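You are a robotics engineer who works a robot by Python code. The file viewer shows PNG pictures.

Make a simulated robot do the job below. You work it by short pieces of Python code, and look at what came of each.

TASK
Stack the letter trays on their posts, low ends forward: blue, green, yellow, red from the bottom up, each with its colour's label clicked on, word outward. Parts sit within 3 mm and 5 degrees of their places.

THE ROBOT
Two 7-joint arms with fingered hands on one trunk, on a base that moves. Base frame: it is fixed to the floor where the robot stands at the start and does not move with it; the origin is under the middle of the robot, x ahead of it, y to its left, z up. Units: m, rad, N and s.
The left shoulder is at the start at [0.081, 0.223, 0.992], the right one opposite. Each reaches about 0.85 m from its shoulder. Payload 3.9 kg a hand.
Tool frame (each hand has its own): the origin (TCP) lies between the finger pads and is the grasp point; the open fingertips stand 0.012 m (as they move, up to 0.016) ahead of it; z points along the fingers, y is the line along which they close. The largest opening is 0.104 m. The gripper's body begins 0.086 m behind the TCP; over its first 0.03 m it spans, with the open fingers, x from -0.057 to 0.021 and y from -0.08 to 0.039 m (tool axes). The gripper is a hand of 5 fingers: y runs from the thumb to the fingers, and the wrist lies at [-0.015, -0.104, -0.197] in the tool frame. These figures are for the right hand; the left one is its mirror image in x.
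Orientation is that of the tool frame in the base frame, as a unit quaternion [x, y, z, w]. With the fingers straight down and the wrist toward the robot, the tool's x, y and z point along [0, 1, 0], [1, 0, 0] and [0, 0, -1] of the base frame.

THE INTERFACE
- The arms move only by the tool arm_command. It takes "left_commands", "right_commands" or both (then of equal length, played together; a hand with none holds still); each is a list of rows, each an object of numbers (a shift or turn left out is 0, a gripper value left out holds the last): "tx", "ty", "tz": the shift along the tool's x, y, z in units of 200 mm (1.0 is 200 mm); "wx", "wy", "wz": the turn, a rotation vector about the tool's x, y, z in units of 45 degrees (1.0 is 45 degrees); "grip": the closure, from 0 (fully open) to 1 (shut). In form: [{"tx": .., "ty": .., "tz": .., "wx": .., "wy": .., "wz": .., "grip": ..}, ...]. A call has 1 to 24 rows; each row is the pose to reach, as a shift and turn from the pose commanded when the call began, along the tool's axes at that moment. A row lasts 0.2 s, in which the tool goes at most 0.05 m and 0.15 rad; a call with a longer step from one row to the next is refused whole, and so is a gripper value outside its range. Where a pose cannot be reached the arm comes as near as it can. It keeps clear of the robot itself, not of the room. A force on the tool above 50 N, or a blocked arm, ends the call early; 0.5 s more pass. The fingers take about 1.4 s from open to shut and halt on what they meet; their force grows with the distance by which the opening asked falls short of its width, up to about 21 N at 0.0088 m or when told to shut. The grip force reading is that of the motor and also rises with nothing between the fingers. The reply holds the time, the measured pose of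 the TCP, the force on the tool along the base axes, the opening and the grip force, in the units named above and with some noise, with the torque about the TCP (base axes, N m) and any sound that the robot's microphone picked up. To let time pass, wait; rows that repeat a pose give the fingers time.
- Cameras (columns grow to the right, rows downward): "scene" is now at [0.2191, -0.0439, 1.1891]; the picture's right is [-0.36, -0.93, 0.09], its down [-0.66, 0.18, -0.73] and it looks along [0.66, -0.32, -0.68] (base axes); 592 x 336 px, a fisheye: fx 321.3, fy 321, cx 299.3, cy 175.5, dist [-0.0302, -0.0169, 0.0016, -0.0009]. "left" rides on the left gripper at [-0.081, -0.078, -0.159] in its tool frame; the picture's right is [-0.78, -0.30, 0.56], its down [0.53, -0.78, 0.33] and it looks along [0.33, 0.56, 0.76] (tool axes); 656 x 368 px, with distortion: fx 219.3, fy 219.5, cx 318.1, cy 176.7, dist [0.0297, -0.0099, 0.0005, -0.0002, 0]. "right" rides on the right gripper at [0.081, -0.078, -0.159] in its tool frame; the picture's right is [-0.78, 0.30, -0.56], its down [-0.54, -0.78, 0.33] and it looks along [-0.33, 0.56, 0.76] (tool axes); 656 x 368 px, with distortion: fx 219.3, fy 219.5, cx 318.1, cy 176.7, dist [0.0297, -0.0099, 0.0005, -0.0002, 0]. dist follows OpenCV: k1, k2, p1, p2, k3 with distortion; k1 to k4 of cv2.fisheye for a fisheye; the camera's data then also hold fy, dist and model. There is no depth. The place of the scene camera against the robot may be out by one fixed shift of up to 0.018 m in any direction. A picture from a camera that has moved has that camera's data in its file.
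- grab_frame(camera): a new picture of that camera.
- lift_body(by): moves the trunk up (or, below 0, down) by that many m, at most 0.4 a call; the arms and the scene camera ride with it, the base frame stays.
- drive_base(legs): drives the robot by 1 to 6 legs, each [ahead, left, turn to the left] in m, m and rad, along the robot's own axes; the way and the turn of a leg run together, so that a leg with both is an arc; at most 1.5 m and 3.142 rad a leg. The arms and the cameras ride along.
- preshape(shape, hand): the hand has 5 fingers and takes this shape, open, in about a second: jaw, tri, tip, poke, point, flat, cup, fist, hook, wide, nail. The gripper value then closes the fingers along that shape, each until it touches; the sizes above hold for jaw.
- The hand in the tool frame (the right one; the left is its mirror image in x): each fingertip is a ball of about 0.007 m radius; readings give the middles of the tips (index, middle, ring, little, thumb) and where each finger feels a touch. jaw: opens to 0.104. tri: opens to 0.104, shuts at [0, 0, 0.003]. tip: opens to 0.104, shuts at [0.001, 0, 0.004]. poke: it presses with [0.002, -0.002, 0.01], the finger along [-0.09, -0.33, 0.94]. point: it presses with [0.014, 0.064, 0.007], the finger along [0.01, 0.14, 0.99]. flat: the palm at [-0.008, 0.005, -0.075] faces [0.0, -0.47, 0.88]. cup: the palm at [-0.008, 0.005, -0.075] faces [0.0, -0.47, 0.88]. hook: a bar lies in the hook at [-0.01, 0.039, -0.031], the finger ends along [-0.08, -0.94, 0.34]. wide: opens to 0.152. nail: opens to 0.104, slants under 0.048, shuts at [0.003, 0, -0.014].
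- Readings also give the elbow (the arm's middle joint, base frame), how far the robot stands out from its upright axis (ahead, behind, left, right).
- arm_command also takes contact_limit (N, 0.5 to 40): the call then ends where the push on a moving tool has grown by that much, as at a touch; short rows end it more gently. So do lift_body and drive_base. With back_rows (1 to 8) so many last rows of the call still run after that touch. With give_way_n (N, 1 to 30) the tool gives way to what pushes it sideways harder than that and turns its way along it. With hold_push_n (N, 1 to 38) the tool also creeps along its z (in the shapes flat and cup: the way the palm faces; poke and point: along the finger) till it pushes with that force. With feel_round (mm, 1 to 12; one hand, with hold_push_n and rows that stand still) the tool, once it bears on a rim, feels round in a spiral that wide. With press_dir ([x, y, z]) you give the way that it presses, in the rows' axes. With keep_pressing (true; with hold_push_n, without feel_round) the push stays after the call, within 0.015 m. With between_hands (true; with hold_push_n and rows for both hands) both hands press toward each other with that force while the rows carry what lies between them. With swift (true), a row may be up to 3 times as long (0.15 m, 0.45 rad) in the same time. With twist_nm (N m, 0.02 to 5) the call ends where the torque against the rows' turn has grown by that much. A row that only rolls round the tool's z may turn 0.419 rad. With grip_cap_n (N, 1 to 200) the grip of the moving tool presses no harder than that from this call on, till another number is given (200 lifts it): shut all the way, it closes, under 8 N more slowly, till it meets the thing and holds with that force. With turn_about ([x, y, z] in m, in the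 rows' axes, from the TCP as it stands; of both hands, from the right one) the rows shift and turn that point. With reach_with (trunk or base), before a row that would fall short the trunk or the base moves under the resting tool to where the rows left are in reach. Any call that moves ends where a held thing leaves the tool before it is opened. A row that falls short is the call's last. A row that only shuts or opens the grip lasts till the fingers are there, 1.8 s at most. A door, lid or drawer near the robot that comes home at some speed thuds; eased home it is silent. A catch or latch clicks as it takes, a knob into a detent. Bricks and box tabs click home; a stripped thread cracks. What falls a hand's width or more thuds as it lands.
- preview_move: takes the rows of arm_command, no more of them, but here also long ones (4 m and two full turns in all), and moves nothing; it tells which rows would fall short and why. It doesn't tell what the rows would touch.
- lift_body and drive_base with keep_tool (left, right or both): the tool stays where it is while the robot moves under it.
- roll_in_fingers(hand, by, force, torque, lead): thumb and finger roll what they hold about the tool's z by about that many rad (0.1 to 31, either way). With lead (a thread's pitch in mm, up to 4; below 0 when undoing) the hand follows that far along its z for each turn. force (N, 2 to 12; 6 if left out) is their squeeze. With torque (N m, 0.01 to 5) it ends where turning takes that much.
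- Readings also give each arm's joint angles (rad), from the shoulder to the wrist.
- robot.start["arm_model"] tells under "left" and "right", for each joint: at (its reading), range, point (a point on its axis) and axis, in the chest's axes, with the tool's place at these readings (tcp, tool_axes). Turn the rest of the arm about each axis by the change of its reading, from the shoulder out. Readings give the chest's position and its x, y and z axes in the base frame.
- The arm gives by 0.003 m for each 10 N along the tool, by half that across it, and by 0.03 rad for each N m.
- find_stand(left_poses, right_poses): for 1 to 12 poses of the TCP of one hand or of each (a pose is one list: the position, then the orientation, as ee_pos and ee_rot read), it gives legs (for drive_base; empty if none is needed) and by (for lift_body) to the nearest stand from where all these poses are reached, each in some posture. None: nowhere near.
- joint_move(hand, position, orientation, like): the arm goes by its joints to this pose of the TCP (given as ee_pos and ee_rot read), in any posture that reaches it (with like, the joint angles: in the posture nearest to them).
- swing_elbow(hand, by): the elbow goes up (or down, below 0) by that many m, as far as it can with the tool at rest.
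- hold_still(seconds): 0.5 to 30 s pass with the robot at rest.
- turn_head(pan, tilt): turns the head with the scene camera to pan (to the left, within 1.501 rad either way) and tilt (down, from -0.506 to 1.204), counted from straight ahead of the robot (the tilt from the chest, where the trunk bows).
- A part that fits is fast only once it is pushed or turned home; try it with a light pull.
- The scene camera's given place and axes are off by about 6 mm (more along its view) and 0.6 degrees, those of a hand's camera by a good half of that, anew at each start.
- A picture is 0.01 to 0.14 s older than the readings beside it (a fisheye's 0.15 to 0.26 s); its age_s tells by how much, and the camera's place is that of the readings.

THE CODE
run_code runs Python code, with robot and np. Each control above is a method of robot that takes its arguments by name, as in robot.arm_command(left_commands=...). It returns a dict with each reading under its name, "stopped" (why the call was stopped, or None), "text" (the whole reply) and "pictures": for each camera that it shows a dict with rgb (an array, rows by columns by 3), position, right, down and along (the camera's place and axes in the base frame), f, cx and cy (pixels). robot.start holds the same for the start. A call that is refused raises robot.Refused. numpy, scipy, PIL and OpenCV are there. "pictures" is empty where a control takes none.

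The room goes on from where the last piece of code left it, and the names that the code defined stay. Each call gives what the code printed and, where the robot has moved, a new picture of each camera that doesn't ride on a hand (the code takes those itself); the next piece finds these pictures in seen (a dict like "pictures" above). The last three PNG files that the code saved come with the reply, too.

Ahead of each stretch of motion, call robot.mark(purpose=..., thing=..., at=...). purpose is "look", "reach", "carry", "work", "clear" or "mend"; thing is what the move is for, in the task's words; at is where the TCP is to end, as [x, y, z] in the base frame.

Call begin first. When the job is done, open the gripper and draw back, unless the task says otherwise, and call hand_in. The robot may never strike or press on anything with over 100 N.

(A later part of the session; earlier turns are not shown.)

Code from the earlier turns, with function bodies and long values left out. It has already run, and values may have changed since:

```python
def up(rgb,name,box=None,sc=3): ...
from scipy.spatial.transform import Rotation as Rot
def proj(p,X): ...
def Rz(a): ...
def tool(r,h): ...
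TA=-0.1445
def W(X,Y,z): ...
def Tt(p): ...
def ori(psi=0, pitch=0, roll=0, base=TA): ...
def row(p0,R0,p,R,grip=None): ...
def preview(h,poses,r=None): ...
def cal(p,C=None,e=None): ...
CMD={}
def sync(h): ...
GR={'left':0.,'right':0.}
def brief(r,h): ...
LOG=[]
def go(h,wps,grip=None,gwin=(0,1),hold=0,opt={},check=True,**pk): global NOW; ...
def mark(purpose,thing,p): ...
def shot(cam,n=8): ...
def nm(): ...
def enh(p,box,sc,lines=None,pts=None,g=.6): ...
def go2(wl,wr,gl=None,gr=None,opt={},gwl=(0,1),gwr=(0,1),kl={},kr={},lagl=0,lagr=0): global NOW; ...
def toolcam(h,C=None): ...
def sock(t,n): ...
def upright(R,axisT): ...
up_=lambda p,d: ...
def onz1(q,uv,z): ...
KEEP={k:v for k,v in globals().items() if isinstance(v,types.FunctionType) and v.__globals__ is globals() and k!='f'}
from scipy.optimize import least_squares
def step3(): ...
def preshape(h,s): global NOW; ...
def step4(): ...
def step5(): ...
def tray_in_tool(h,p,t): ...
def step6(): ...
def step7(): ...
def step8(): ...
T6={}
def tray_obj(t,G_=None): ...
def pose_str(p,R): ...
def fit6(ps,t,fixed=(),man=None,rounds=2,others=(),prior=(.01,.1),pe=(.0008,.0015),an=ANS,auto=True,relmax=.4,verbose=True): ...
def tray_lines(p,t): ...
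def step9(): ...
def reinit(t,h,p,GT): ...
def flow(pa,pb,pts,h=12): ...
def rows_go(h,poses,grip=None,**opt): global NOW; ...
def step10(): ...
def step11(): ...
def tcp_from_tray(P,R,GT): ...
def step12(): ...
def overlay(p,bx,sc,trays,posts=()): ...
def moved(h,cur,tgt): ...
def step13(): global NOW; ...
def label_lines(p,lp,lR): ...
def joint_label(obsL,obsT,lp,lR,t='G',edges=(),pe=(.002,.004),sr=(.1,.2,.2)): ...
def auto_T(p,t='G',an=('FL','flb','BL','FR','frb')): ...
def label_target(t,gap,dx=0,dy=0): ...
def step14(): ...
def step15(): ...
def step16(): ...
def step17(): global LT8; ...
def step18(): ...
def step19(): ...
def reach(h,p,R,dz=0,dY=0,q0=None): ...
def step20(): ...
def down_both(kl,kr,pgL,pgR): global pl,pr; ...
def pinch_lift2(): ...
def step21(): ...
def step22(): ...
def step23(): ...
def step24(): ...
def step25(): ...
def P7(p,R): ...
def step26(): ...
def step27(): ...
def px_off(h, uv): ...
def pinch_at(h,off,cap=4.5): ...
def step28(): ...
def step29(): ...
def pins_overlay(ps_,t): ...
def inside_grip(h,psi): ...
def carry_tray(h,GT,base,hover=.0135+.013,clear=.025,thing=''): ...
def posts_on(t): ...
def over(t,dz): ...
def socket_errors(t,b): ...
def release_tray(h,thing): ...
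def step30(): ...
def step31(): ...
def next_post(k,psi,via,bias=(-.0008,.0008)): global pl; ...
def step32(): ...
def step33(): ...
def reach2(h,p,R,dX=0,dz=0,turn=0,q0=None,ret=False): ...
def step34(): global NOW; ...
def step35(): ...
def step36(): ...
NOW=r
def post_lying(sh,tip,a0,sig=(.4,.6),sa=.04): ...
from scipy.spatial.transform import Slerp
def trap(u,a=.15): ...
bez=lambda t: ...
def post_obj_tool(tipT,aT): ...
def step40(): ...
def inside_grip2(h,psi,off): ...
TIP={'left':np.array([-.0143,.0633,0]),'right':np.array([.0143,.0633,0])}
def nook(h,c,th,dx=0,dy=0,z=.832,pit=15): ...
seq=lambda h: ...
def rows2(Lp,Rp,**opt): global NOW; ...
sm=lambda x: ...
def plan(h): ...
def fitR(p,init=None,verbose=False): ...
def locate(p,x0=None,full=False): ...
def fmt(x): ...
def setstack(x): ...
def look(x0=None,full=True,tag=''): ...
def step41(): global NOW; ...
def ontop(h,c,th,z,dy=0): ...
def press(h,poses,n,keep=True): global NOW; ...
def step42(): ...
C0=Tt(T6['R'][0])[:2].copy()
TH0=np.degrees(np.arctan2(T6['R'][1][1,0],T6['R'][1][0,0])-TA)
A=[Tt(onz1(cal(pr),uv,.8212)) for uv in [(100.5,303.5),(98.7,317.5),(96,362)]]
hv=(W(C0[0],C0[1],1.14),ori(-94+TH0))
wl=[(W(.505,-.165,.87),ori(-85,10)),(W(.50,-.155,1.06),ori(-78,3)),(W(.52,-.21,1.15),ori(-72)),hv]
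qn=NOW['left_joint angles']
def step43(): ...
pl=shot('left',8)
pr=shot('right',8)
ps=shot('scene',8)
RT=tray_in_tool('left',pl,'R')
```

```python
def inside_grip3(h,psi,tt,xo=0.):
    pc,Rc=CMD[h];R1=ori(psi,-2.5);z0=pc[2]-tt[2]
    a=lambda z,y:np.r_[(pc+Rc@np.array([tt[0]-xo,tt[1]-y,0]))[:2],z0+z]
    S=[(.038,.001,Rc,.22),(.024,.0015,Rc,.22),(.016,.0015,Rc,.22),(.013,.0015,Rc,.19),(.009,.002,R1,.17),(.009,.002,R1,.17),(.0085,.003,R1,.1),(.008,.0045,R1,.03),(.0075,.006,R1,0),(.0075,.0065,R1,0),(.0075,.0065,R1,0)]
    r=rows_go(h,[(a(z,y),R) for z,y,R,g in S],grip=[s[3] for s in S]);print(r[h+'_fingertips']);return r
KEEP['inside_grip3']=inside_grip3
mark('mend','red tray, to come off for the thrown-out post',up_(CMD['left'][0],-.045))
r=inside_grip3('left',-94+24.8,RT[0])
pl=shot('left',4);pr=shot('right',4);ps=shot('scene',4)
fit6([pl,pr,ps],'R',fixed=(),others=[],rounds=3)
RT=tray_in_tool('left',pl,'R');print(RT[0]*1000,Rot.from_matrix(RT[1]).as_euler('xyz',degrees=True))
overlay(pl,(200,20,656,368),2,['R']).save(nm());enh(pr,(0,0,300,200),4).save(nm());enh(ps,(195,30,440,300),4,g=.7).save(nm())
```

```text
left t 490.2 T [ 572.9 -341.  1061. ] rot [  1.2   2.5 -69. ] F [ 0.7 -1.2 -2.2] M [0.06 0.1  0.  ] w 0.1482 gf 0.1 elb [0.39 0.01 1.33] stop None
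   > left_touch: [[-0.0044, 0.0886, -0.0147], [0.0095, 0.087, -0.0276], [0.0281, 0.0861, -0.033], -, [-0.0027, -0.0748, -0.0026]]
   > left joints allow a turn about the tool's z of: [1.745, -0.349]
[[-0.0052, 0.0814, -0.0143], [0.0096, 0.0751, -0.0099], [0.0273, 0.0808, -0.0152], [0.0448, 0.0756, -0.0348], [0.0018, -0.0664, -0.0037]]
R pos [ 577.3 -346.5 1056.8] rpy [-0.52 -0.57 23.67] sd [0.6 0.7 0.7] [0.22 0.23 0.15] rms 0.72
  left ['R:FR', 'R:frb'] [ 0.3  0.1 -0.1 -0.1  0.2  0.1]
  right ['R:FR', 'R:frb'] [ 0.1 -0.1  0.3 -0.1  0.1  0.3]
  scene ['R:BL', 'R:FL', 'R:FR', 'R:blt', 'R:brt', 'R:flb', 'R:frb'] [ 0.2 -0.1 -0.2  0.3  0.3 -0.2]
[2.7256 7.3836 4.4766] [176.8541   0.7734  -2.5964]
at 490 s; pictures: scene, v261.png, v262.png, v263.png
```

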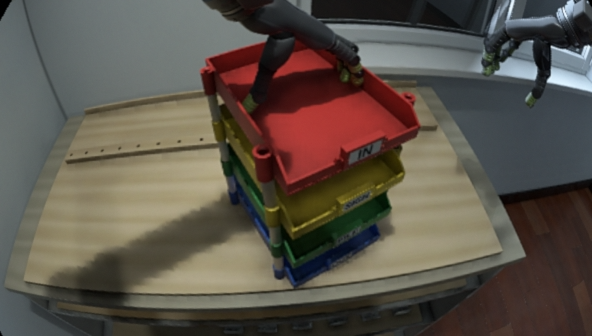

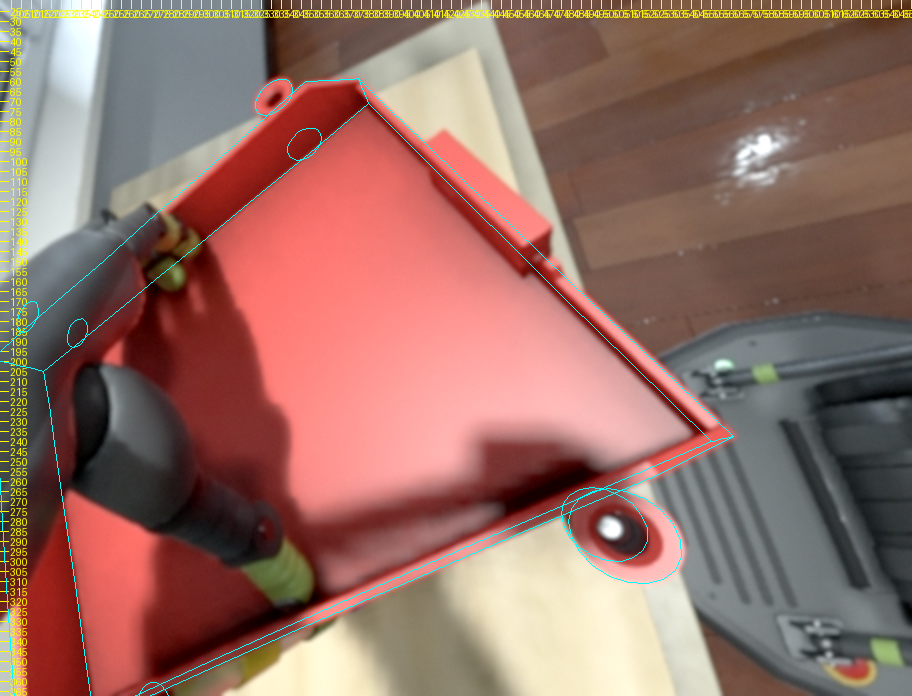

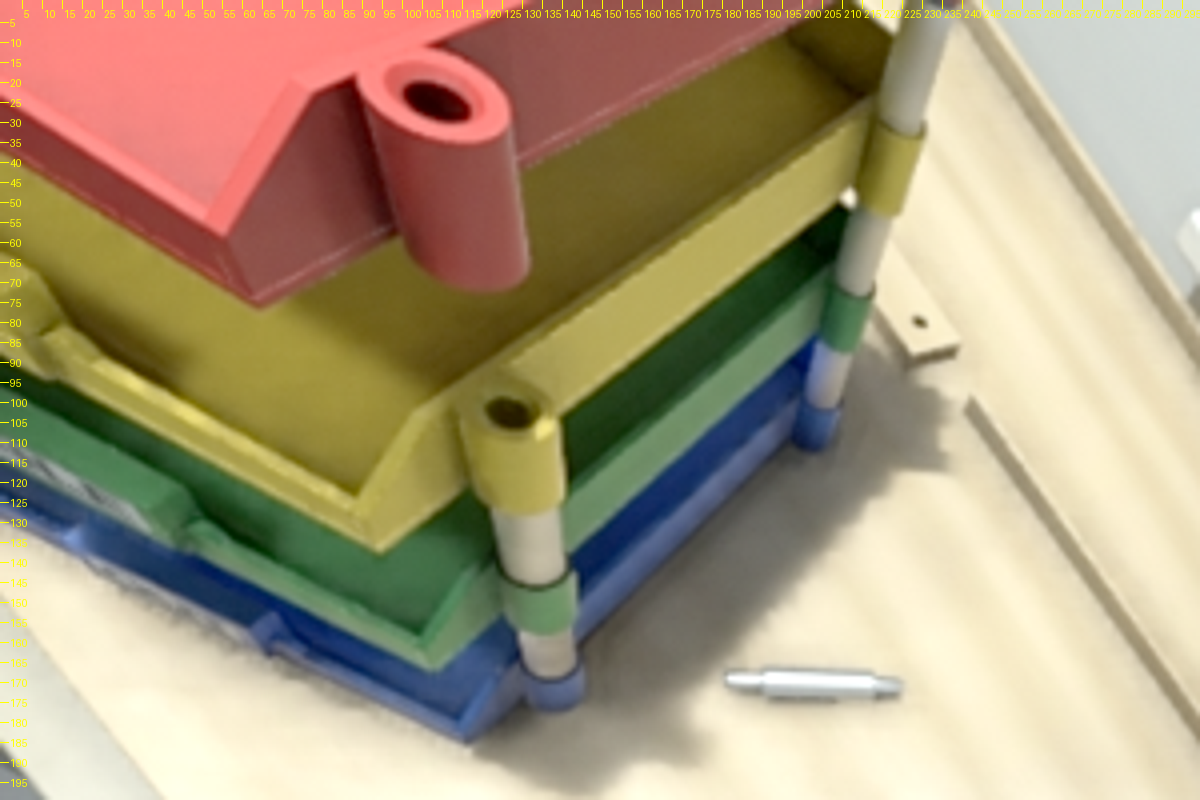

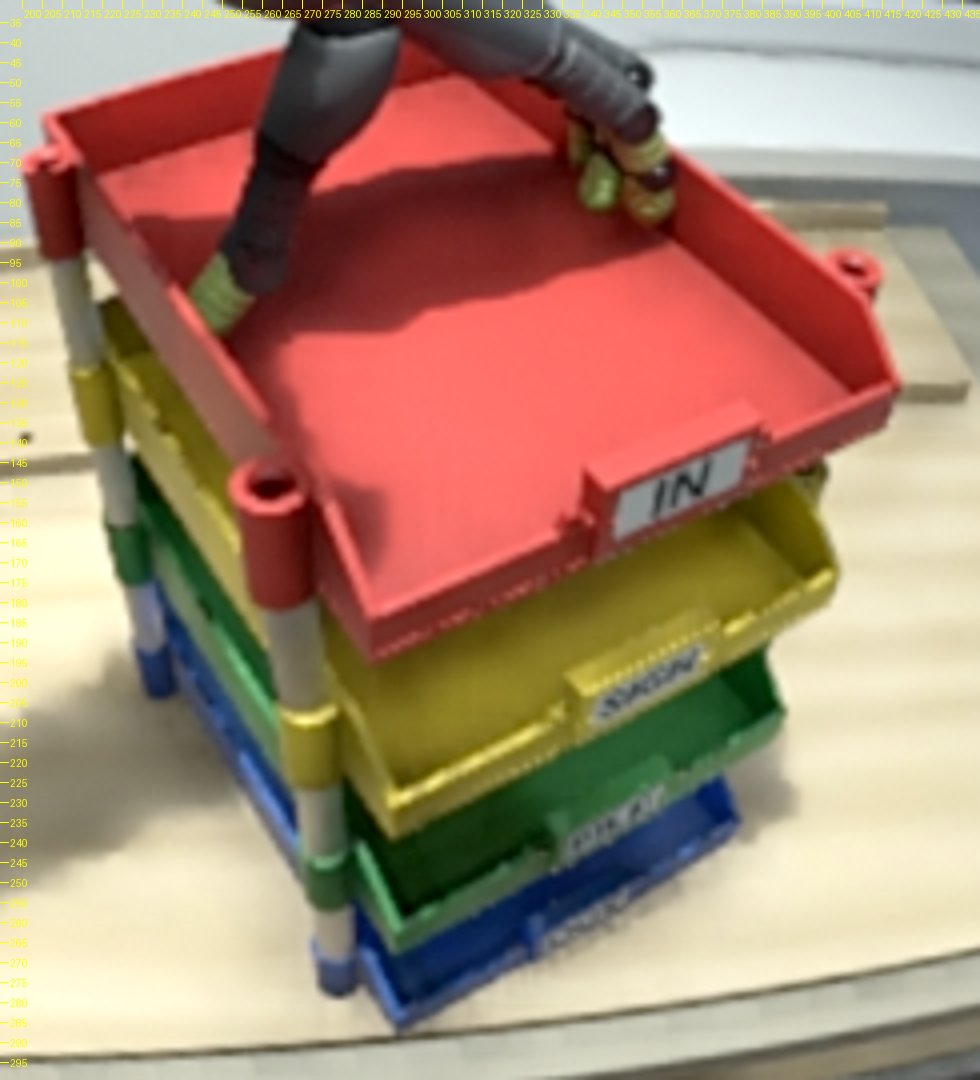

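```python
T6['Y3']=(W(.5763,-.3485,.9743),Rz(TA+np.radians(24.8)))
fit6([pr,ps],'Y3',fixed=('R',),others=[o for o,n in zip(posts_on('Y3'),('BL','BR','FL','FR')) if n!='FR'],rounds=2)
a_=moved('left',T6['R'],over('Y3',.004));b_=moved('left',T6['R'],over('Y3',.024))
mark('mend','red tray, to come off for the thrown-out post',b_[0])
r=go('left',[a_,b_],step=.004,blend=.002)
pl=shot('left',4);pr=shot('right',4);ps=shot('scene',4)
reinit('R','left',pl,RT);fit6([pl,pr,ps],'R',fixed=('Y3',),others=[],rounds=3)
RT=tray_in_tool('left',pl,'R');print(RT[0]*1000,Rot.from_matrix(RT[1]).as_euler('xyz',degrees=True))
enh(pr,(0,0,300,200),4).save(nm());enh(ps,(190,20,440,300),4,g=.7).save(nm())
```

```text
Y3 pos [ 576.1 -348.9  975.3] rpy [ 0.38 -0.29 24.69] sd [0.4 0.4 0.6] [0.39 0.3  0.16] rms 1.04
  right ['Y3:BR', 'Y3:frb', 'R:FR', 'R:frb'] [-0.1 -0.2  0.5 -0.3  0.1  1. ]
  scene ['Y3:BL', 'Y3:FL', 'Y3:FR', 'Y3:flb', 'Y3:frb', 'R:BL', 'R:BR', 'R:FL', 'R:blt', 'R:brt', 'R:flb', 'R:frb'] [ 0.3 -0.  -0.2  0.2  0.1 -0.2]
left t 492.3 T [ 571.3 -341.4 1083.7] rot [  1.1   3.2 -68.1] F [ 0.4  1.  -2.8] M [0.03 0.01 0.01] w 0.1476 gf 0.0 elb [0.39 0.   1.34] stop None
   > left_touch: [-, [0.0115, 0.0886, -0.0272], [0.0316, 0.0879, -0.0188], -, [-0.0037, -0.0728, -0.0021]]
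   > left joints allow a turn about the tool's z of: [1.571, -0.349]
R pos [ 575.5 -351.3 1077.3] rpy [-0.98  0.62 25.16] sd [0.4 0.4 0.5] [0.18 0.18 0.14] rms 0.82
  left ['R:FR', 'R:frb', 'Y3:BL'] [ 0.3 -0.5 -0.3  0.3  0.3 -1.2]
  right ['R:frb', 'Y3:BR', 'Y3:FR', 'Y3:frb'] [-0.  -0.4  0.4 -0.2  0.1  0.4]
  scene ['R:BL', 'R:FL', 'R:FR', 'R:blt', 'R:flb', 'R:frb', 'Y3:BL', 'Y3:FR', 'Y3:flb', 'Y3:frb'] [ 0.1 -0.1  0.2  0.2  0.   0.5]
[ 2.1174 10.1233  5.6915] [175.8923   0.1706  -3.2253]
at 492 s; pictures: scene, v264.png, v265.png
```

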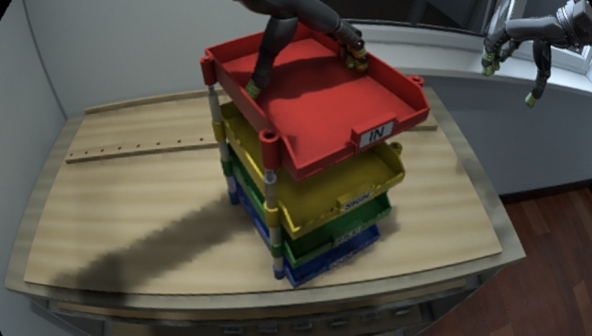

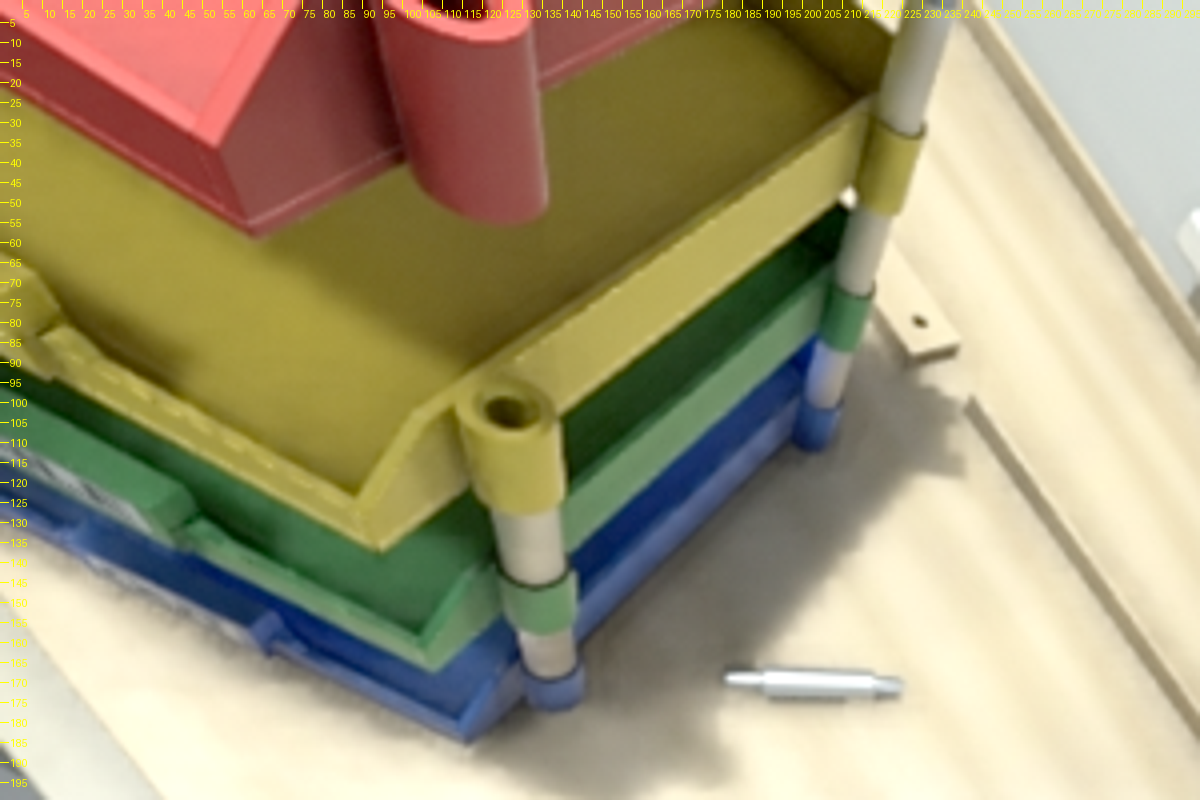

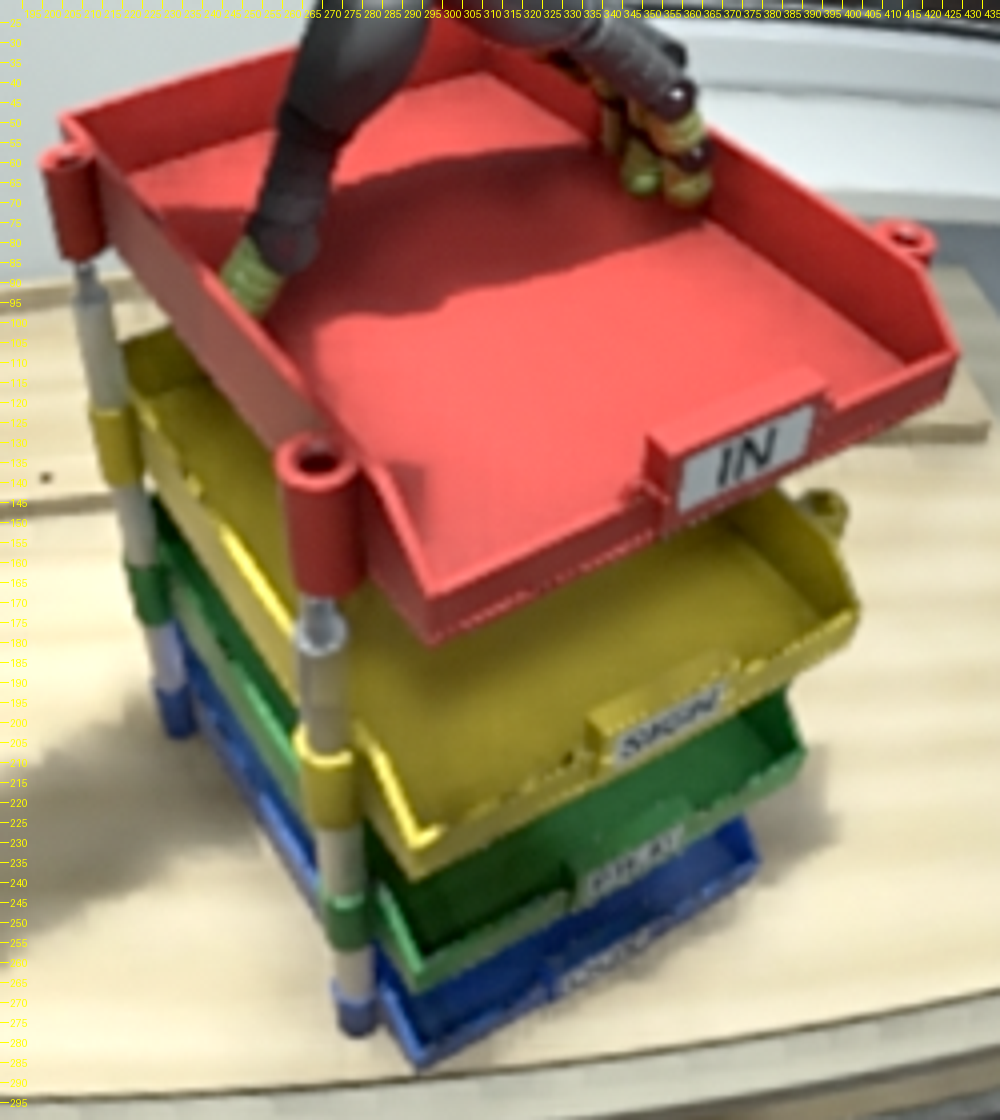

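```python
def step44():
    h='left';pc,Rc=CMD[h];P0=pc+Rc@RT[0];R0=Rc@RT[1];T0=Tt(P0);T1=np.array([.578,-.045,.8142+.004]);sl=Slerp([0,1],Rot.from_matrix([R0,Rz(TA)]))
    N=24;i=np.arange(1,N+1);s=sm((i-1)/13);Z=T0[2]+(1.093-T0[2])*sm(i/3)+(T1[2]-1.093)*sm((i-11)/13)
    poses=[tcp_from_tray(W(*(T0[:2]+(T1[:2]-T0[:2])*s[k]),Z[k]),sl(s[k]).as_matrix(),RT) for k in range(N)]
    print(np.round(T0[1]+(T1[1]-T0[1])*s,3),Z.round(3))
    pv_=robot.preview_move(left_commands=[row(pc,Rc,*x) for x in poses])['text'];print(pv_[:60])
    if 'every row is in reach' not in pv_: return
    mark('mend','red tray, set aside',poses[-1][0]);r=rows_go(h,poses);print(r['left_fingertips'])
step44()
pl=shot('left',4);ps=shot('scene',4)
reinit('R','left',pl,RT);fit6([pl,ps],'R',fixed=('Y3',),others=[],rounds=3)
RT=tray_in_tool('left',pl,'R');print(RT[0]*1000,Rot.from_matrix(RT[1]).as_euler('xyz',degrees=True))
```

```text
[-0.351 -0.346 -0.332 -0.31  -0.282 -0.25  -0.216 -0.181 -0.146 -0.114 -0.086 -0.065 -0.05  -0.045 -0.045 -0.045 -0.045 -0.045 -0.045 -0.045 -0.045 -0.045
 -0.045 -0.045] [1.083 1.089 1.093 1.093 1.093 1.093 1.093 1.093 1.093 1.093 1.093 1.088 1.075 1.056 1.031 1.002 0.971 0.94  0.909 0.88  0.855 0.836 0.823 0.818]
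every row is in reach
left fingertips at the last pose, as n
left t 497.6 T [574.3 -33.4 821.9] rot [  2.9   3.6 -93.1] F [ 0.1 -0.1 -3.3] M [ 0.02 -0.03  0.03] w 0.1484 gf 0.1 elb [0.36 0.2  1.14] stop None
   > left_touch: [-, [0.0108, 0.0895, -0.0288], [0.0319, 0.0903, -0.0207], -, [-0.0027, -0.0702, 0.0]]
   > left joints allow a turn about the tool's z of: [5.236, -0.698]
[[-0.0059, 0.0829, -0.0151], [0.0112, 0.0798, -0.0114], [0.0271, 0.0838, -0.0174], [0.0448, 0.0765, -0.0373], [0.0014, -0.0625, -0.0012]]
R pos [576.4 -45.  816.5] rpy [-1.1   0.21  0.34] sd [0.7 0.7 0.9] [0.37 0.25 0.2 ] rms 0.43
  left ['R:FR', 'R:frb'] [-0.9  0.1  0.1 -0.1 -0.4 -0.2]
  scene ['R:BR', 'R:FL', 'R:FR', 'R:brt', 'R:flb', 'R:frb', 'Y3:FR', 'Y3:brt', 'Y3:flb', 'Y3:frb'] [ 0.3 -0.1 -0.4  0.2  0.1 -0.2]
[ 2.1887 11.2179  5.5696] [174.8786   0.0681  -3.3176]
at 498 s; pictures: scene
```

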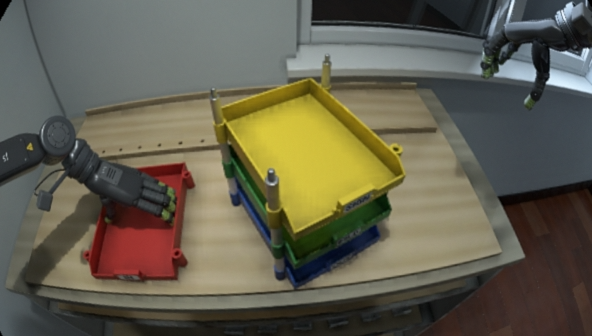

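```python
def release2(h,thing,psi):
    pc,Rc=CMD[h];y=Rc@np.array([0,1.,0]);y[2]=0;R1=ori(psi,-2)
    mark('clear',thing,up_(pc,.06))
    p=lambda s,z:pc+y*s+np.array([0,0,z])
    r=rows_go(h,[(p(.003,-.001),Rc),(p(.006,-.001),Rc),(p(.009,.0005),R1),(p(.009,.002),R1),(p(.009,.002),R1),(p(.009,.002),R1)],grip=[.05,.10,.15,.17,.17,.17])
    print(r['clock'],r[h+'_fingertips']);return r
KEEP['release2']=release2
r=release2('left','red tray',-93.3)
```

```text
left t 499.0 T [574.5 -42.2 824.6] rot [  2.    2.1 -93. ] F [0.1 0.2 1. ] M [ 0.06 -0.02  0.  ] w 0.1283 gf 20.9 elb [0.35 0.2  1.14] stop stopped in row 5 (left hand): the held thing left the tool; the commanded pose is now the measured one
   > left_touch: [-, -, -, -, [0.0039, -0.0472, 0.0108]]
   > left joints allow a turn about the tool's z of: [5.236, -0.698]
   > stopped in row 5 (left hand): the held thing left the tool; the commanded pose is now the measured one
499.0 [[-0.006, 0.0617, -0.0027], [0.0107, 0.0687, -0.005], [0.027, 0.0708, -0.0061], [0.0428, 0.0679, -0.0271], [0.0001, -0.0445, 0.0026]]
at 499 s; pictures: scene
```

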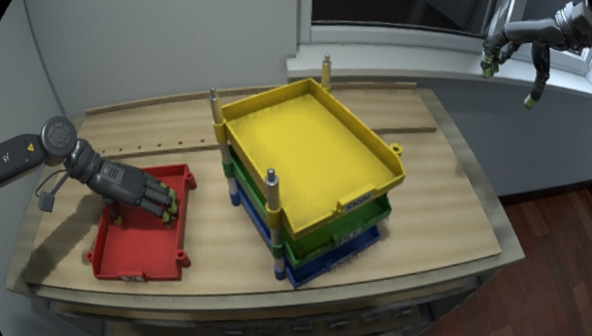

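```python
def nookcw(h,c,th,dx=0,dy=0,z=.832,pit=15):
    sg=1 if h=='left' else -1
    t=np.radians(th);R2=np.array([[np.cos(t),-np.sin(t)],[np.sin(t),np.cos(t)]])
    xy=c+R2@(sg*np.array([.069-dx,.0918+dy]));R=ori(-sg*90+th,pit)
    return W(xy[0],xy[1],z)-R@TIP[h],R
KEEP['nookcw']=nookcw
C0=Tt(T6['Y3'][0])[:2].copy();TH0=24.7
pr=shot('right',8)
A=[onz1(cal(pr),uv,.8212) for uv in [(181.5,169.7),(191,170.3),(218.3,171.5),(225.7,171.8)]];print([Tt(a)*1000 for a in A])
ax=Tt(A[3]-A[0]);psiP=np.degrees(np.arctan2(ax[1],ax[0]))+90;MID=(A[1]+A[2])/2;print(psiP,Tt(MID)*1000)
def step45():
    sync('left');sync('right');pL,RL=CMD['left']
    hl=nookcw('left',C0,TH0,.012,.045,.90);Rn=ori(psiP,0,11);hp=np.r_[MID[:2],.855]+W(.004,-.008,0)
    print(Tt(hl[0]),reach('right',hp,Rn,q0=NOW['right_joint angles']))
    mark('mend','thrown-out post',np.r_[MID[:2],.806])
    r=go2([(np.r_[pL[:2],.875],RL),(W(.567,-.09,.90),ori(-80,6)),hl],[(W(.615,-.575,.95),ori(48,0,6)),(hp,Rn)],gl=.3,gwl=(.15,.5))
    if r['stopped']: return
    preshape('right','nail')
step45()
pr=shot('right',8);up(pr['rgb'],nm(),sc=2);enh(pr,(255,195,355,265),12).save(nm())
```

```text
[array([ 588.4736, -493.8815,  821.2   ]), array([ 600.3253, -501.757 ,  821.2   ]), array([ 638.1877, -525.6301,  821.2   ]), array([ 649.419 , -532.6485,  821.2   ])]
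57.53980216362456 [ 619.2565 -513.6936  821.2   ]
[ 0.5581 -0.1392  0.8836] e0.000 m0.84 elbow1.56 [ 0.35 -0.78  1.09]
left t 502.1 T [ 558.3 -140.6  882. ] rot [ -8.4 -13.1 -65.1] F [-0.  -0.4  0.4] M [-0.02  0.05  0.  ] w 0.1066 gf 0.0 elb [0.33 0.22 1.17] stop None
   > left joints allow a turn about the tool's z of: [5.934, 0.0]
   > right joints allow a turn about the tool's z of: [3.491, -2.269]
right t 502.1 T [ 625.8 -523.3  854.5] rot [10.2  5.6 57.3] F [-0.2  0.4 -0.2] M [ 0.01 -0.02  0.02] w 0.067 gf 0.0 elb [ 0.35 -0.78  1.1 ] stop None
   > left joints allow a turn about the tool's z of: [5.934, 0.0]
   > right joints allow a turn about the tool's z of: [3.491, -2.269]
right t 503.0 T [ 625.6 -523.1  854.6] rot [10.2  5.6 57.3] F [0.  0.4 0.1] M [0.03 0.03 0.01] w 0.0916 gf 0.1 elb [ 0.35 -0.78  1.1 ] stop None
[[-0.0002, 0.057, 0.0016], [-0.0093, -0.0039, -0.0417], [-0.0255, -0.0066, -0.0524], [-0.0364, -0.0096, -0.0566], [0.0001, -0.0588, 0.0019]]
at 504 s; pictures: scene, v266.png, v267.png
```

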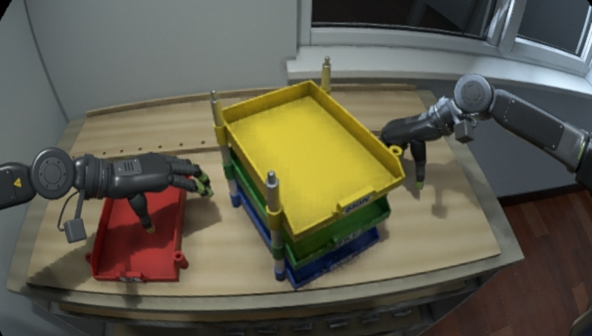

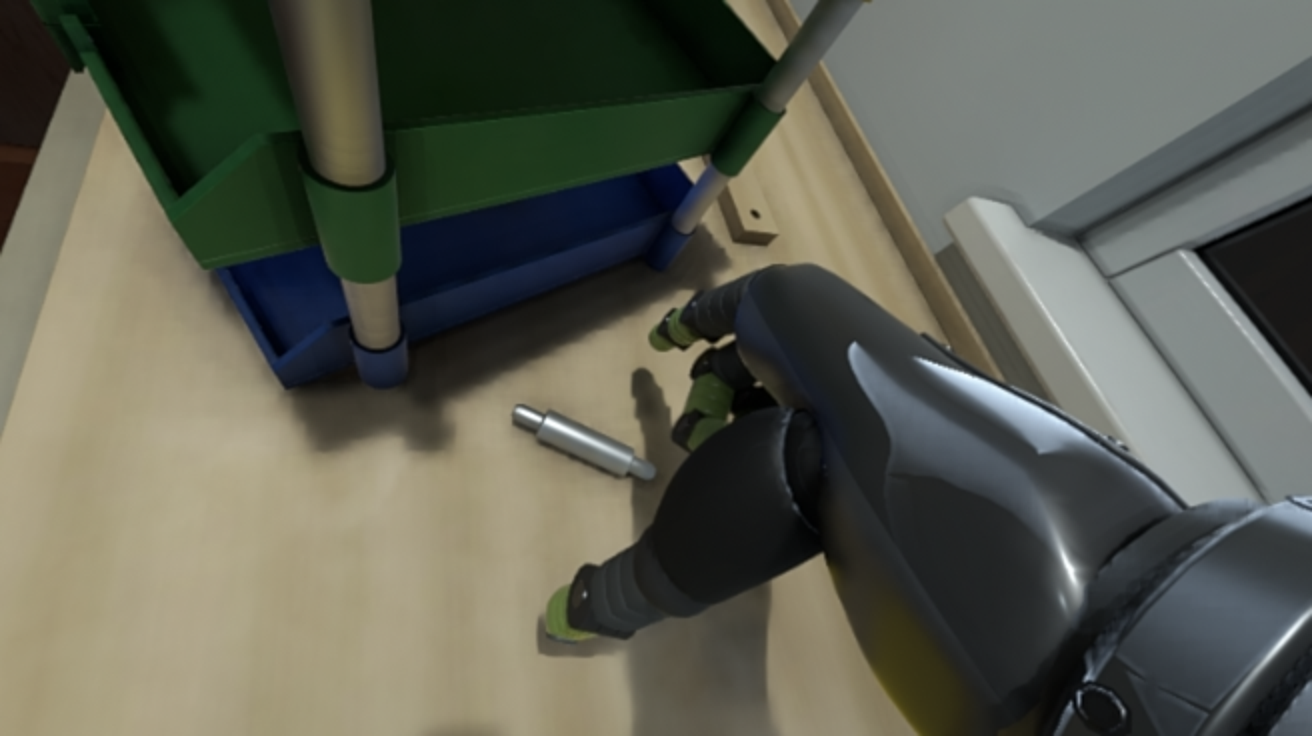

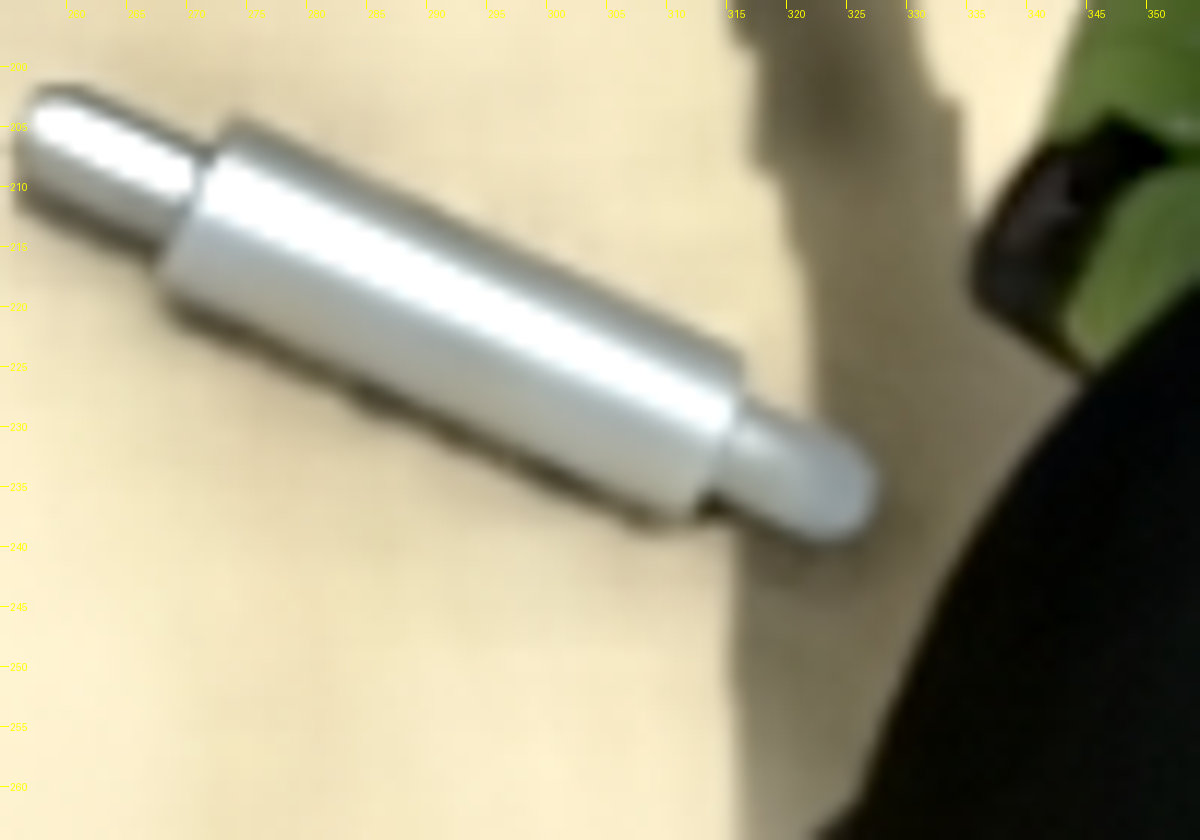

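```python
h='right'
A=[onz1(cal(pr),uv,.8212) for uv in [(258,205.5),(271.3,211.5),(312.5,230.8),(325,236.5)]];print([Tt(a)*1000 for a in A])
axw=A[3]-A[0];axw/=np.linalg.norm(axw);ax=Tt(axw);psiP=np.degrees(np.arctan2(ax[1],ax[0]))+90;PP=(A[1]+A[2])/2+axw*.0015;print(psiP,Tt(PP)*1000)
Rn=ori(psiP,0,11);pp=PP-Rn@np.array([.0025,-.001,-.0145])
mark('mend','thrown-out post',pp)
r=go(h,[(np.r_[pp[:2],.828],Rn)],grip=.75,step=.005)
print(r['right_fingertips'])
pr=shot('right',8);enh(pr,(265,180,365,260),12,pts=proj(cal(pr),[A[0],A[1],PP,A[2]])).save(nm())
```

```text
[array([ 590.5496, -495.4614,  821.2   ]), array([ 601.748 , -502.2824,  821.2   ]), array([ 638.3015, -525.2007,  821.2   ]), array([ 650.023 , -532.3517,  821.2   ])]
58.18947102845151 [ 621.2995 -514.5322  821.2   ]
right t 506.7 T [ 623.2 -514.9  828.7] rot [10.1  5.4 57.8] F [0.2 0.6 0.7] M [-0.01 -0.02  0.03] w 0.0296 gf 0.0 elb [ 0.35 -0.77  1.09] stop None
   > right joints allow a turn about the tool's z of: [3.491, -2.269]
[[0.0022, 0.0209, -0.014], [-0.0093, -0.0038, -0.0473], [-0.0251, -0.0072, -0.0552], [-0.0355, -0.0085, -0.0616], [0.0009, -0.024, -0.0147]]
at 507 s; pictures: scene, v268.png
```

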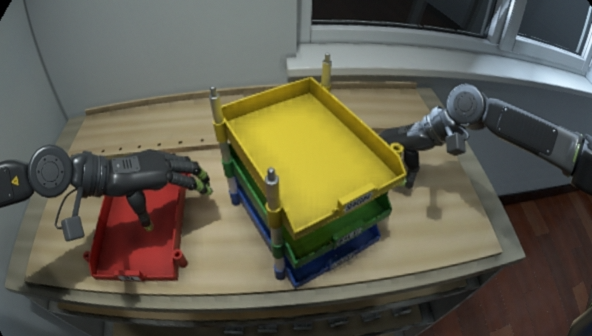

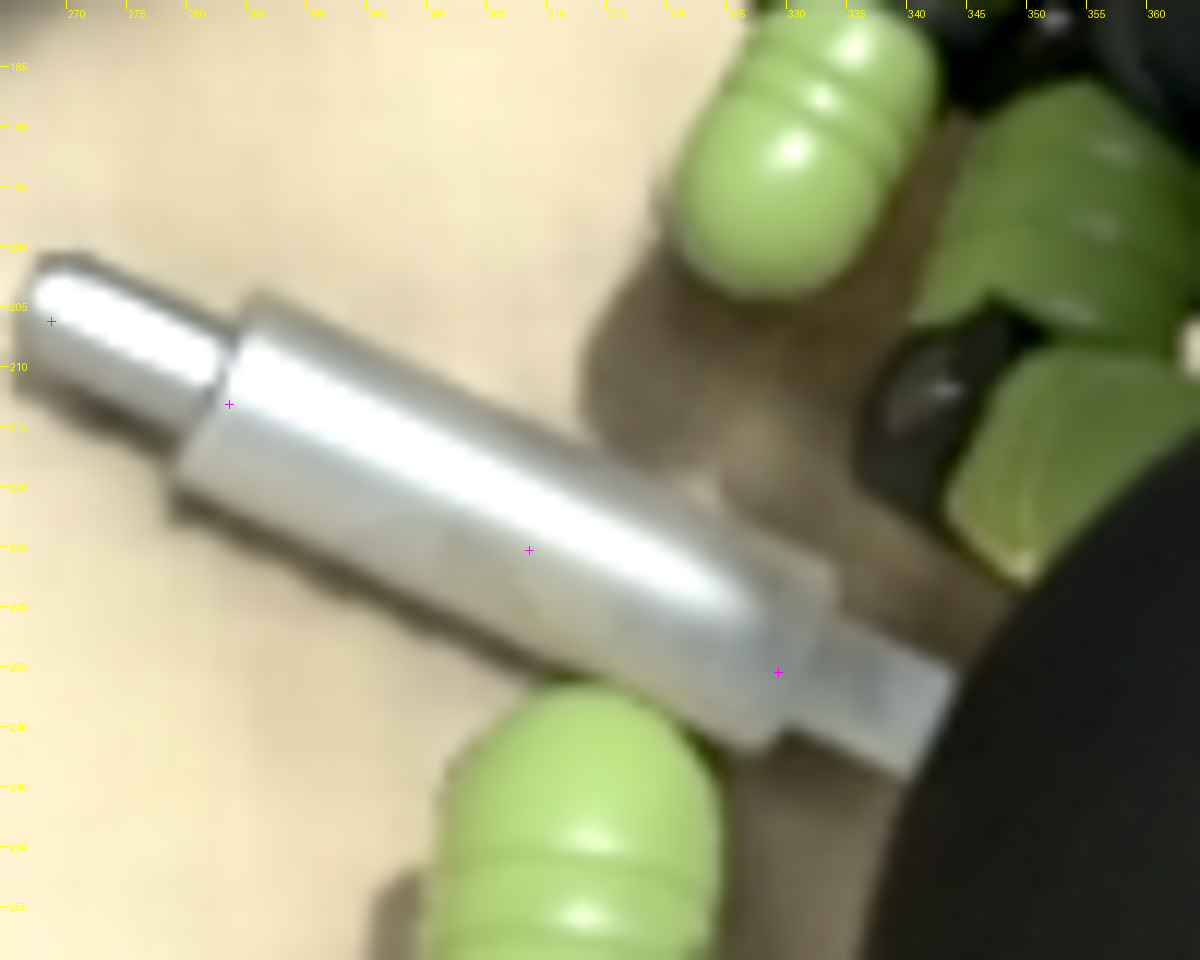

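```python
def step46():
    global NOW
    h='right';p1=pp+Rn@np.array([0,.0006,0])
    r=go(h,[(up_(p1,-.004),Rn)],step=.004,opt=dict(contact_limit=3));print(r['right_fingertips'])
    if not r['stopped'] or tool(r,h)[0][2]>.8085: print('check');return
    r=robot.arm_command(right_commands=[{'grip':1.0}]*4,grip_cap_n=5,hold_push_n=3);NOW=r;LOG.append(r);GR[h]=1.;sync(h);brief(r,h)
    t=[x for x in (r.get('right_touch') or []) if x is not None]
    if len(t)!=2 or r['right_width']<.005: return
    pc,Rc=CMD[h];r=rows_go(h,[(up_(pc,z),Rc) for z in(.002,.006,.012,.020,.028,.035,.04)]);print(r['right_fingertips'])
step46()
pr=shot('right',8);enh(pr,(265,175,365,255),12).save(nm())
```

```text
right t 509.0 T [ 622.3 -515.   805. ] rot [10.1  5.4 57.8] F [-0.3  0.1  1.1] M [ 0.03 -0.03 -0.01] w 0.0262 gf 0.0 elb [ 0.35 -0.77  1.09] stop stopped in row 8 (right hand): the force on the tool changed by as much as was asked; the commanded pose now lies on the row's line, as far along as the tool got
   > right_touch: [[0.0001, 0.0196, -0.0072], -, -, -, [-0.0025, -0.0228, -0.0067]]
   > right joints allow a turn about the tool's z of: [3.491, -2.269]
   > stopped in row 8 (right hand): the force on the tool changed by as much as was asked; the commanded pose now lies on the row's line, as far along as the tool got
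[[0.0016, 0.0208, -0.0148], [-0.0093, -0.0038, -0.0473], [-0.0242, -0.0069, -0.0552], [-0.0355, -0.0085, -0.0616], [0.0021, -0.0206, -0.0155]]
right t 511.0 T [ 623.3 -512.7  804.6] rot [10.1  5.2 57.8] F [-0.7  0.3  2.6] M [ 0.03 -0.06  0.04] w 0.0091 gf 4.8 elb [ 0.36 -0.77  1.08] stop None
   > left_mean force: [0.04, 0.28, -0.1]
   > right_mean force: [0.51, 0.02, 2.88]
   > right_touch: [[0.0026, 0.0068, -0.0116], -, -, -, [0.0026, -0.0083, -0.0154]]
   > right joints allow a turn about the tool's z of: [3.491, -2.269]
right t 512.8 T [ 625.2 -513.   843.5] rot [10.1  5.4 57.8] F [-0.4 -1.6 -0.5] M [0. 0. 0.] w 0.0087 gf 3.1 elb [ 0.35 -0.77  1.1 ] stop None
   > right_touch: [[0.0044, 0.0054, -0.0127], -, -, -, [0.0032, -0.008, -0.0157]]
   > right joints allow a turn about the tool's z of: [3.491, -2.269]
[[0.0038, 0.0109, -0.0129], [-0.009, -0.0033, -0.0542], [-0.0249, -0.0066, -0.0605], [-0.0361, -0.0076, -0.0671], [0.0017, -0.0141, -0.0154]]
at 513 s; pictures: scene, v269.png
```

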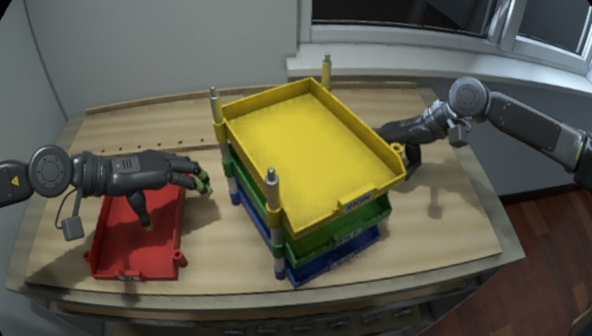

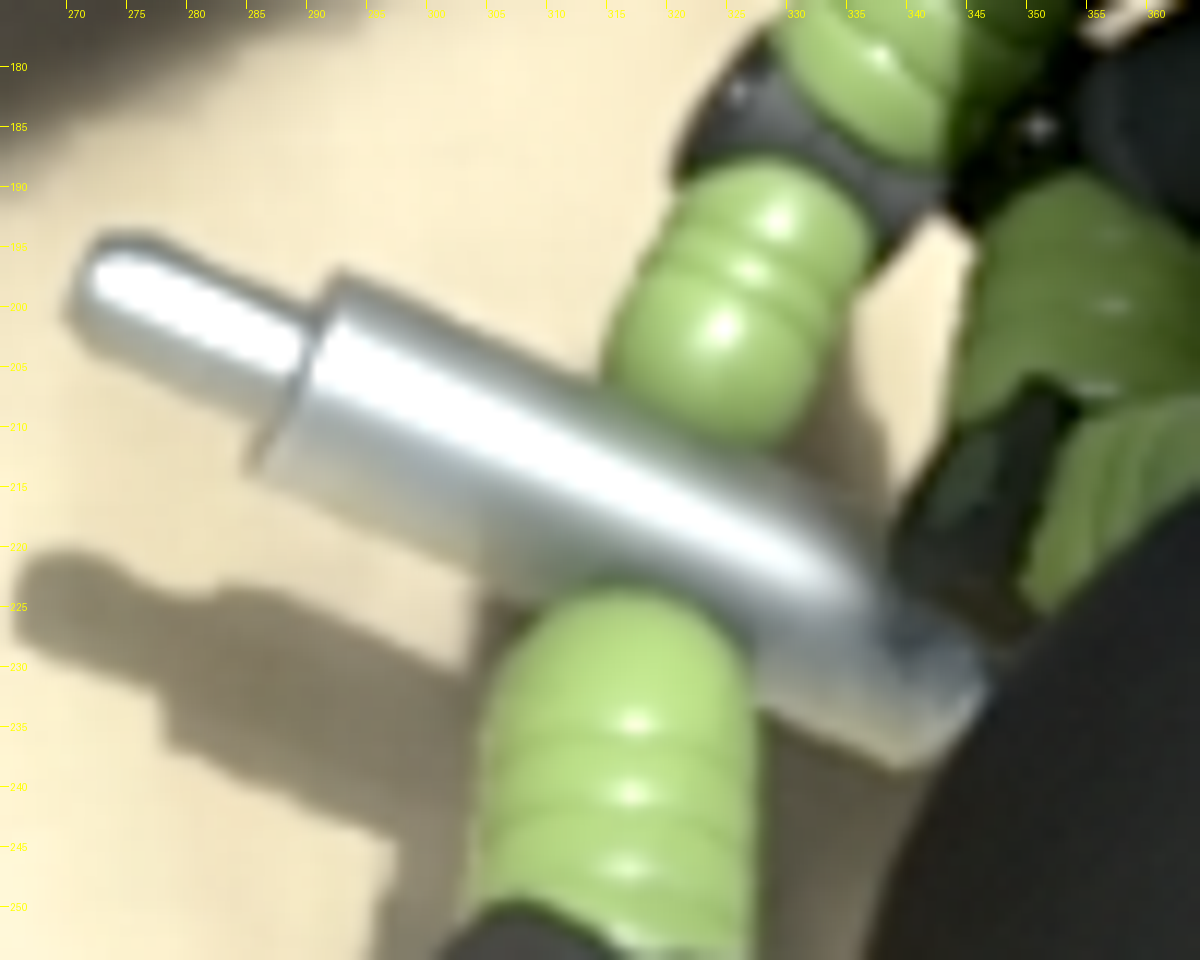

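```python
def post_lying2(h,sh,tip,sh2,a0,sig=(.4,.6,.8),sa=.1):
    tc=toolcam(h);sg=1. if h=='right' else -1.;c=np.mean([x for x in NOW[h+'_touch'] if x is not None],0)
    def pts(x):
        a=np.array([sg,x[3],x[4]]);a/=np.linalg.norm(a);return x[:3],x[:3]+a*.0135,x[:3]-a*.0465,a
    def rs(x):
        P=pts(x);a=P[3];e=[]
        for X,uv,s in zip(P[:3],(sh,tip,sh2),sig):
            if uv is not None: e+=list((np.array(proj(tc,X)).reshape(2)-uv)/s)
        d=c-x[:3];e+=list((d-a*(d@a))/.0007)+[(x[3]-a0[0])/sa,(x[4]-a0[1])/(sa/2)]
        return e
    s=least_squares(rs,np.r_[c+[.022*sg,0,.004],a0]);P=pts(s.x)
    print('shoulder',(P[0]*1000).round(1),'tip',(P[1]*1000).round(1),'axis',P[3].round(3),'pinch to shoulder',((P[0]-c)@P[3]*1000).round(1),'res',s.fun.round(1))
    return P[1],P[3]
KEEP['post_lying2']=post_lying2
h='right'
tipT,aT=post_lying2(h,(289,205.5),(272.3,197.7),(341.5,230.5),(0,.196))
Ri=upright(ori(128,0,-79),-aT);s=sock('Y3','FR');s[2]=1.0074;print(Tt(s)*1000)
ph=s+np.array([0,0,.010])-Ri@tipT;print(Tt(ph)*1000,reach(h,ph,Ri))
pc,Rc=CMD[h];sl=Slerp([0,1],Rot.from_matrix([Rc,Ri]));print(np.degrees(Rot.from_matrix(Ri@Rc.T).magnitude()))
N=22;u=np.arange(1,N+1)/N;Pc=Tt(pc);Ph=Tt(ph)
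B=np.array([Pc,[.64,-.57,.95],[.61,-.57,1.10],[.556,-.465,1.11],Ph])
poses=[(W(*bez(t)),sl(min(1,t2)).as_matrix()) for t,t2 in zip(trap(u,.2),trap(np.clip(u*22/20,0,1),.15))]
kp={'cam':[.081,-.078,-.159],'wrist':[-.015,-.104,-.197],'tip':tipT,'knuckle':[.01,.045,-.06],'back':[.024,.04,-.11]}
Py,Ry=T6['Y3']
for p_,R_ in poses[::2]: print(' '.join('%s %s'%(k,((Ry.T@(p_+R_@np.array(v)-Py))*1000).round().astype(int)) for k,v in kp.items()))
pp_=[(pc,Rc)]+poses
print(max(np.linalg.norm(a[0]-b[0]) for a,b in zip(pp_,poses)),max(Rot.from_matrix(a[1]@b[1].T).magnitude() for a,b in zip(pp_,poses)))
print(robot.preview_move(right_commands=[row(pc,Rc,*x) for x in poses+[(up_(ph,-.026),Ri),(up_(ph,-.02)-Ri[:,2]*.04,Ri)]])['text'][:600])
```

```text
shoulder [ 27.9  -3.3 -10.3] tip [41.3 -4.  -8.5] axis [ 0.99  -0.053  0.132] pinch to shoulder 24.5 res [ 0.1 -0.2 -0.6 -0.3  1.3 -0.2  0.2  1.  -0.9 -0.5 -1.3]
[ 537.2062 -468.1139 1007.4   ]
[ 546.978  -458.0211 1057.351 ] e0.000 m0.38 elbow2.14 [ 0.21 -0.83  1.11]
109.96295018631366
cam [-121 -171   43] wrist [ -87 -270   64] tip [ -52 -141 -111] knuckle [  11 -147  -66] back [   4 -145  -14]
cam [-144 -182   53] wrist [-106 -277   83] tip [ -57 -153  -93] knuckle [  -1 -152  -40] back [ -15 -149   10]
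cam [-176 -199   75] wrist [-135 -287  118] tip [ -67 -169  -55] knuckle [ -22 -159    7] back [ -45 -155   54]
cam [-204 -212   97] wrist [-164 -292  154] tip [ -76 -177  -13] knuckle [ -45 -159   56] back [ -77 -154   97]
cam [-226 -217  111] wrist [-190 -289  180] tip [ -83 -175   24] knuckle [ -68 -149   95] back [-107 -146  129]
cam [-240 -217  114] wrist [-211 -280  195] tip [ -88 -164   52] knuckle [ -89 -133  122] back [-134 -132  148]
cam [-246 -212  107] wrist [-226 -267  196] tip [ -91 -147   69] knuckle [-108 -111  136] back [-157 -114  153]
cam [-242 -206   88] wrist [-234 -253  184] tip [ -90 -127   74] knuckle [-123  -89  134] back [-174  -97  142]
cam [-230 -203   61] wrist [-236 -243  159] tip [ -87 -108   68] knuckle [-134  -71  118] back [-185  -83  117]
cam [-219 -201   34] wrist [-234 -237  133] tip [-84 -96  54] knuckle [-140  -60   96] back [-189  -76   89]
cam [-218 -199   23] wrist [-235 -234  122] tip [-85 -92  45] knuckle [-141  -57   85] back [-190  -73   78]
0.026450874887496336 0.11289503152692312
every row is in reach
right fingertips at the last pose, as now bent (base frame): [[0.423, -0.55, 1.04], [0.397, -0.582, 1.058], [0.395, -0.588, 1.074], [0.392, -0.592, 1.086], [0.435, -0.572, 1.041]]
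at 513 s; pictures: scene
```

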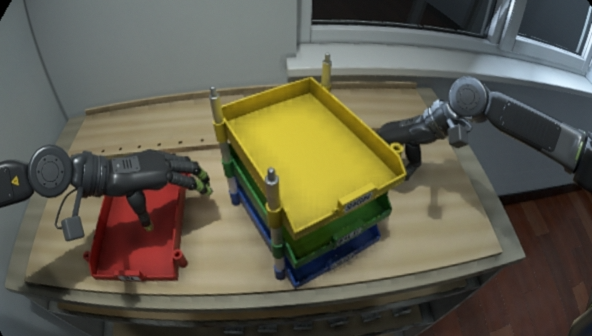

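```python
mark('mend','thrown-out post',ph)
r=rows_go('right',poses);print(r['right_fingertips'])
pr=shot('right',10);ps=shot('scene',10);pl=shot('left',6)
overlay(pr,(0,0,380,260),3,['Y3']).save(nm())
enh(pr,(215,155,355,245),9,pts=proj(cal(pr),[s,s-[0,0,.01],s-[0,0,.02]])).save(nm())
```

```text
right t 517.5 T [ 547.3 -460.7 1056.7] rot [-39.7 -89.4  99.7] F [-0.1  0.1 -0.5] M [0.04 0.01 0.  ] w 0.0087 gf 3.1 elb [ 0.21 -0.83  1.07] stop None
   > right_touch: [[0.0044, 0.006, -0.0127], -, -, -, [0.0028, -0.0084, -0.015]]
   > right joints allow a turn about the tool's z of: [2.094, -1.745]
[[0.0038, 0.0109, -0.0129], [-0.0082, -0.0046, -0.0529], [-0.0249, -0.0066, -0.0605], [-0.0361, -0.0076, -0.0671], [0.0026, -0.0142, -0.0146]]
at 518 s; pictures: scene, v270.png, v271.png
```

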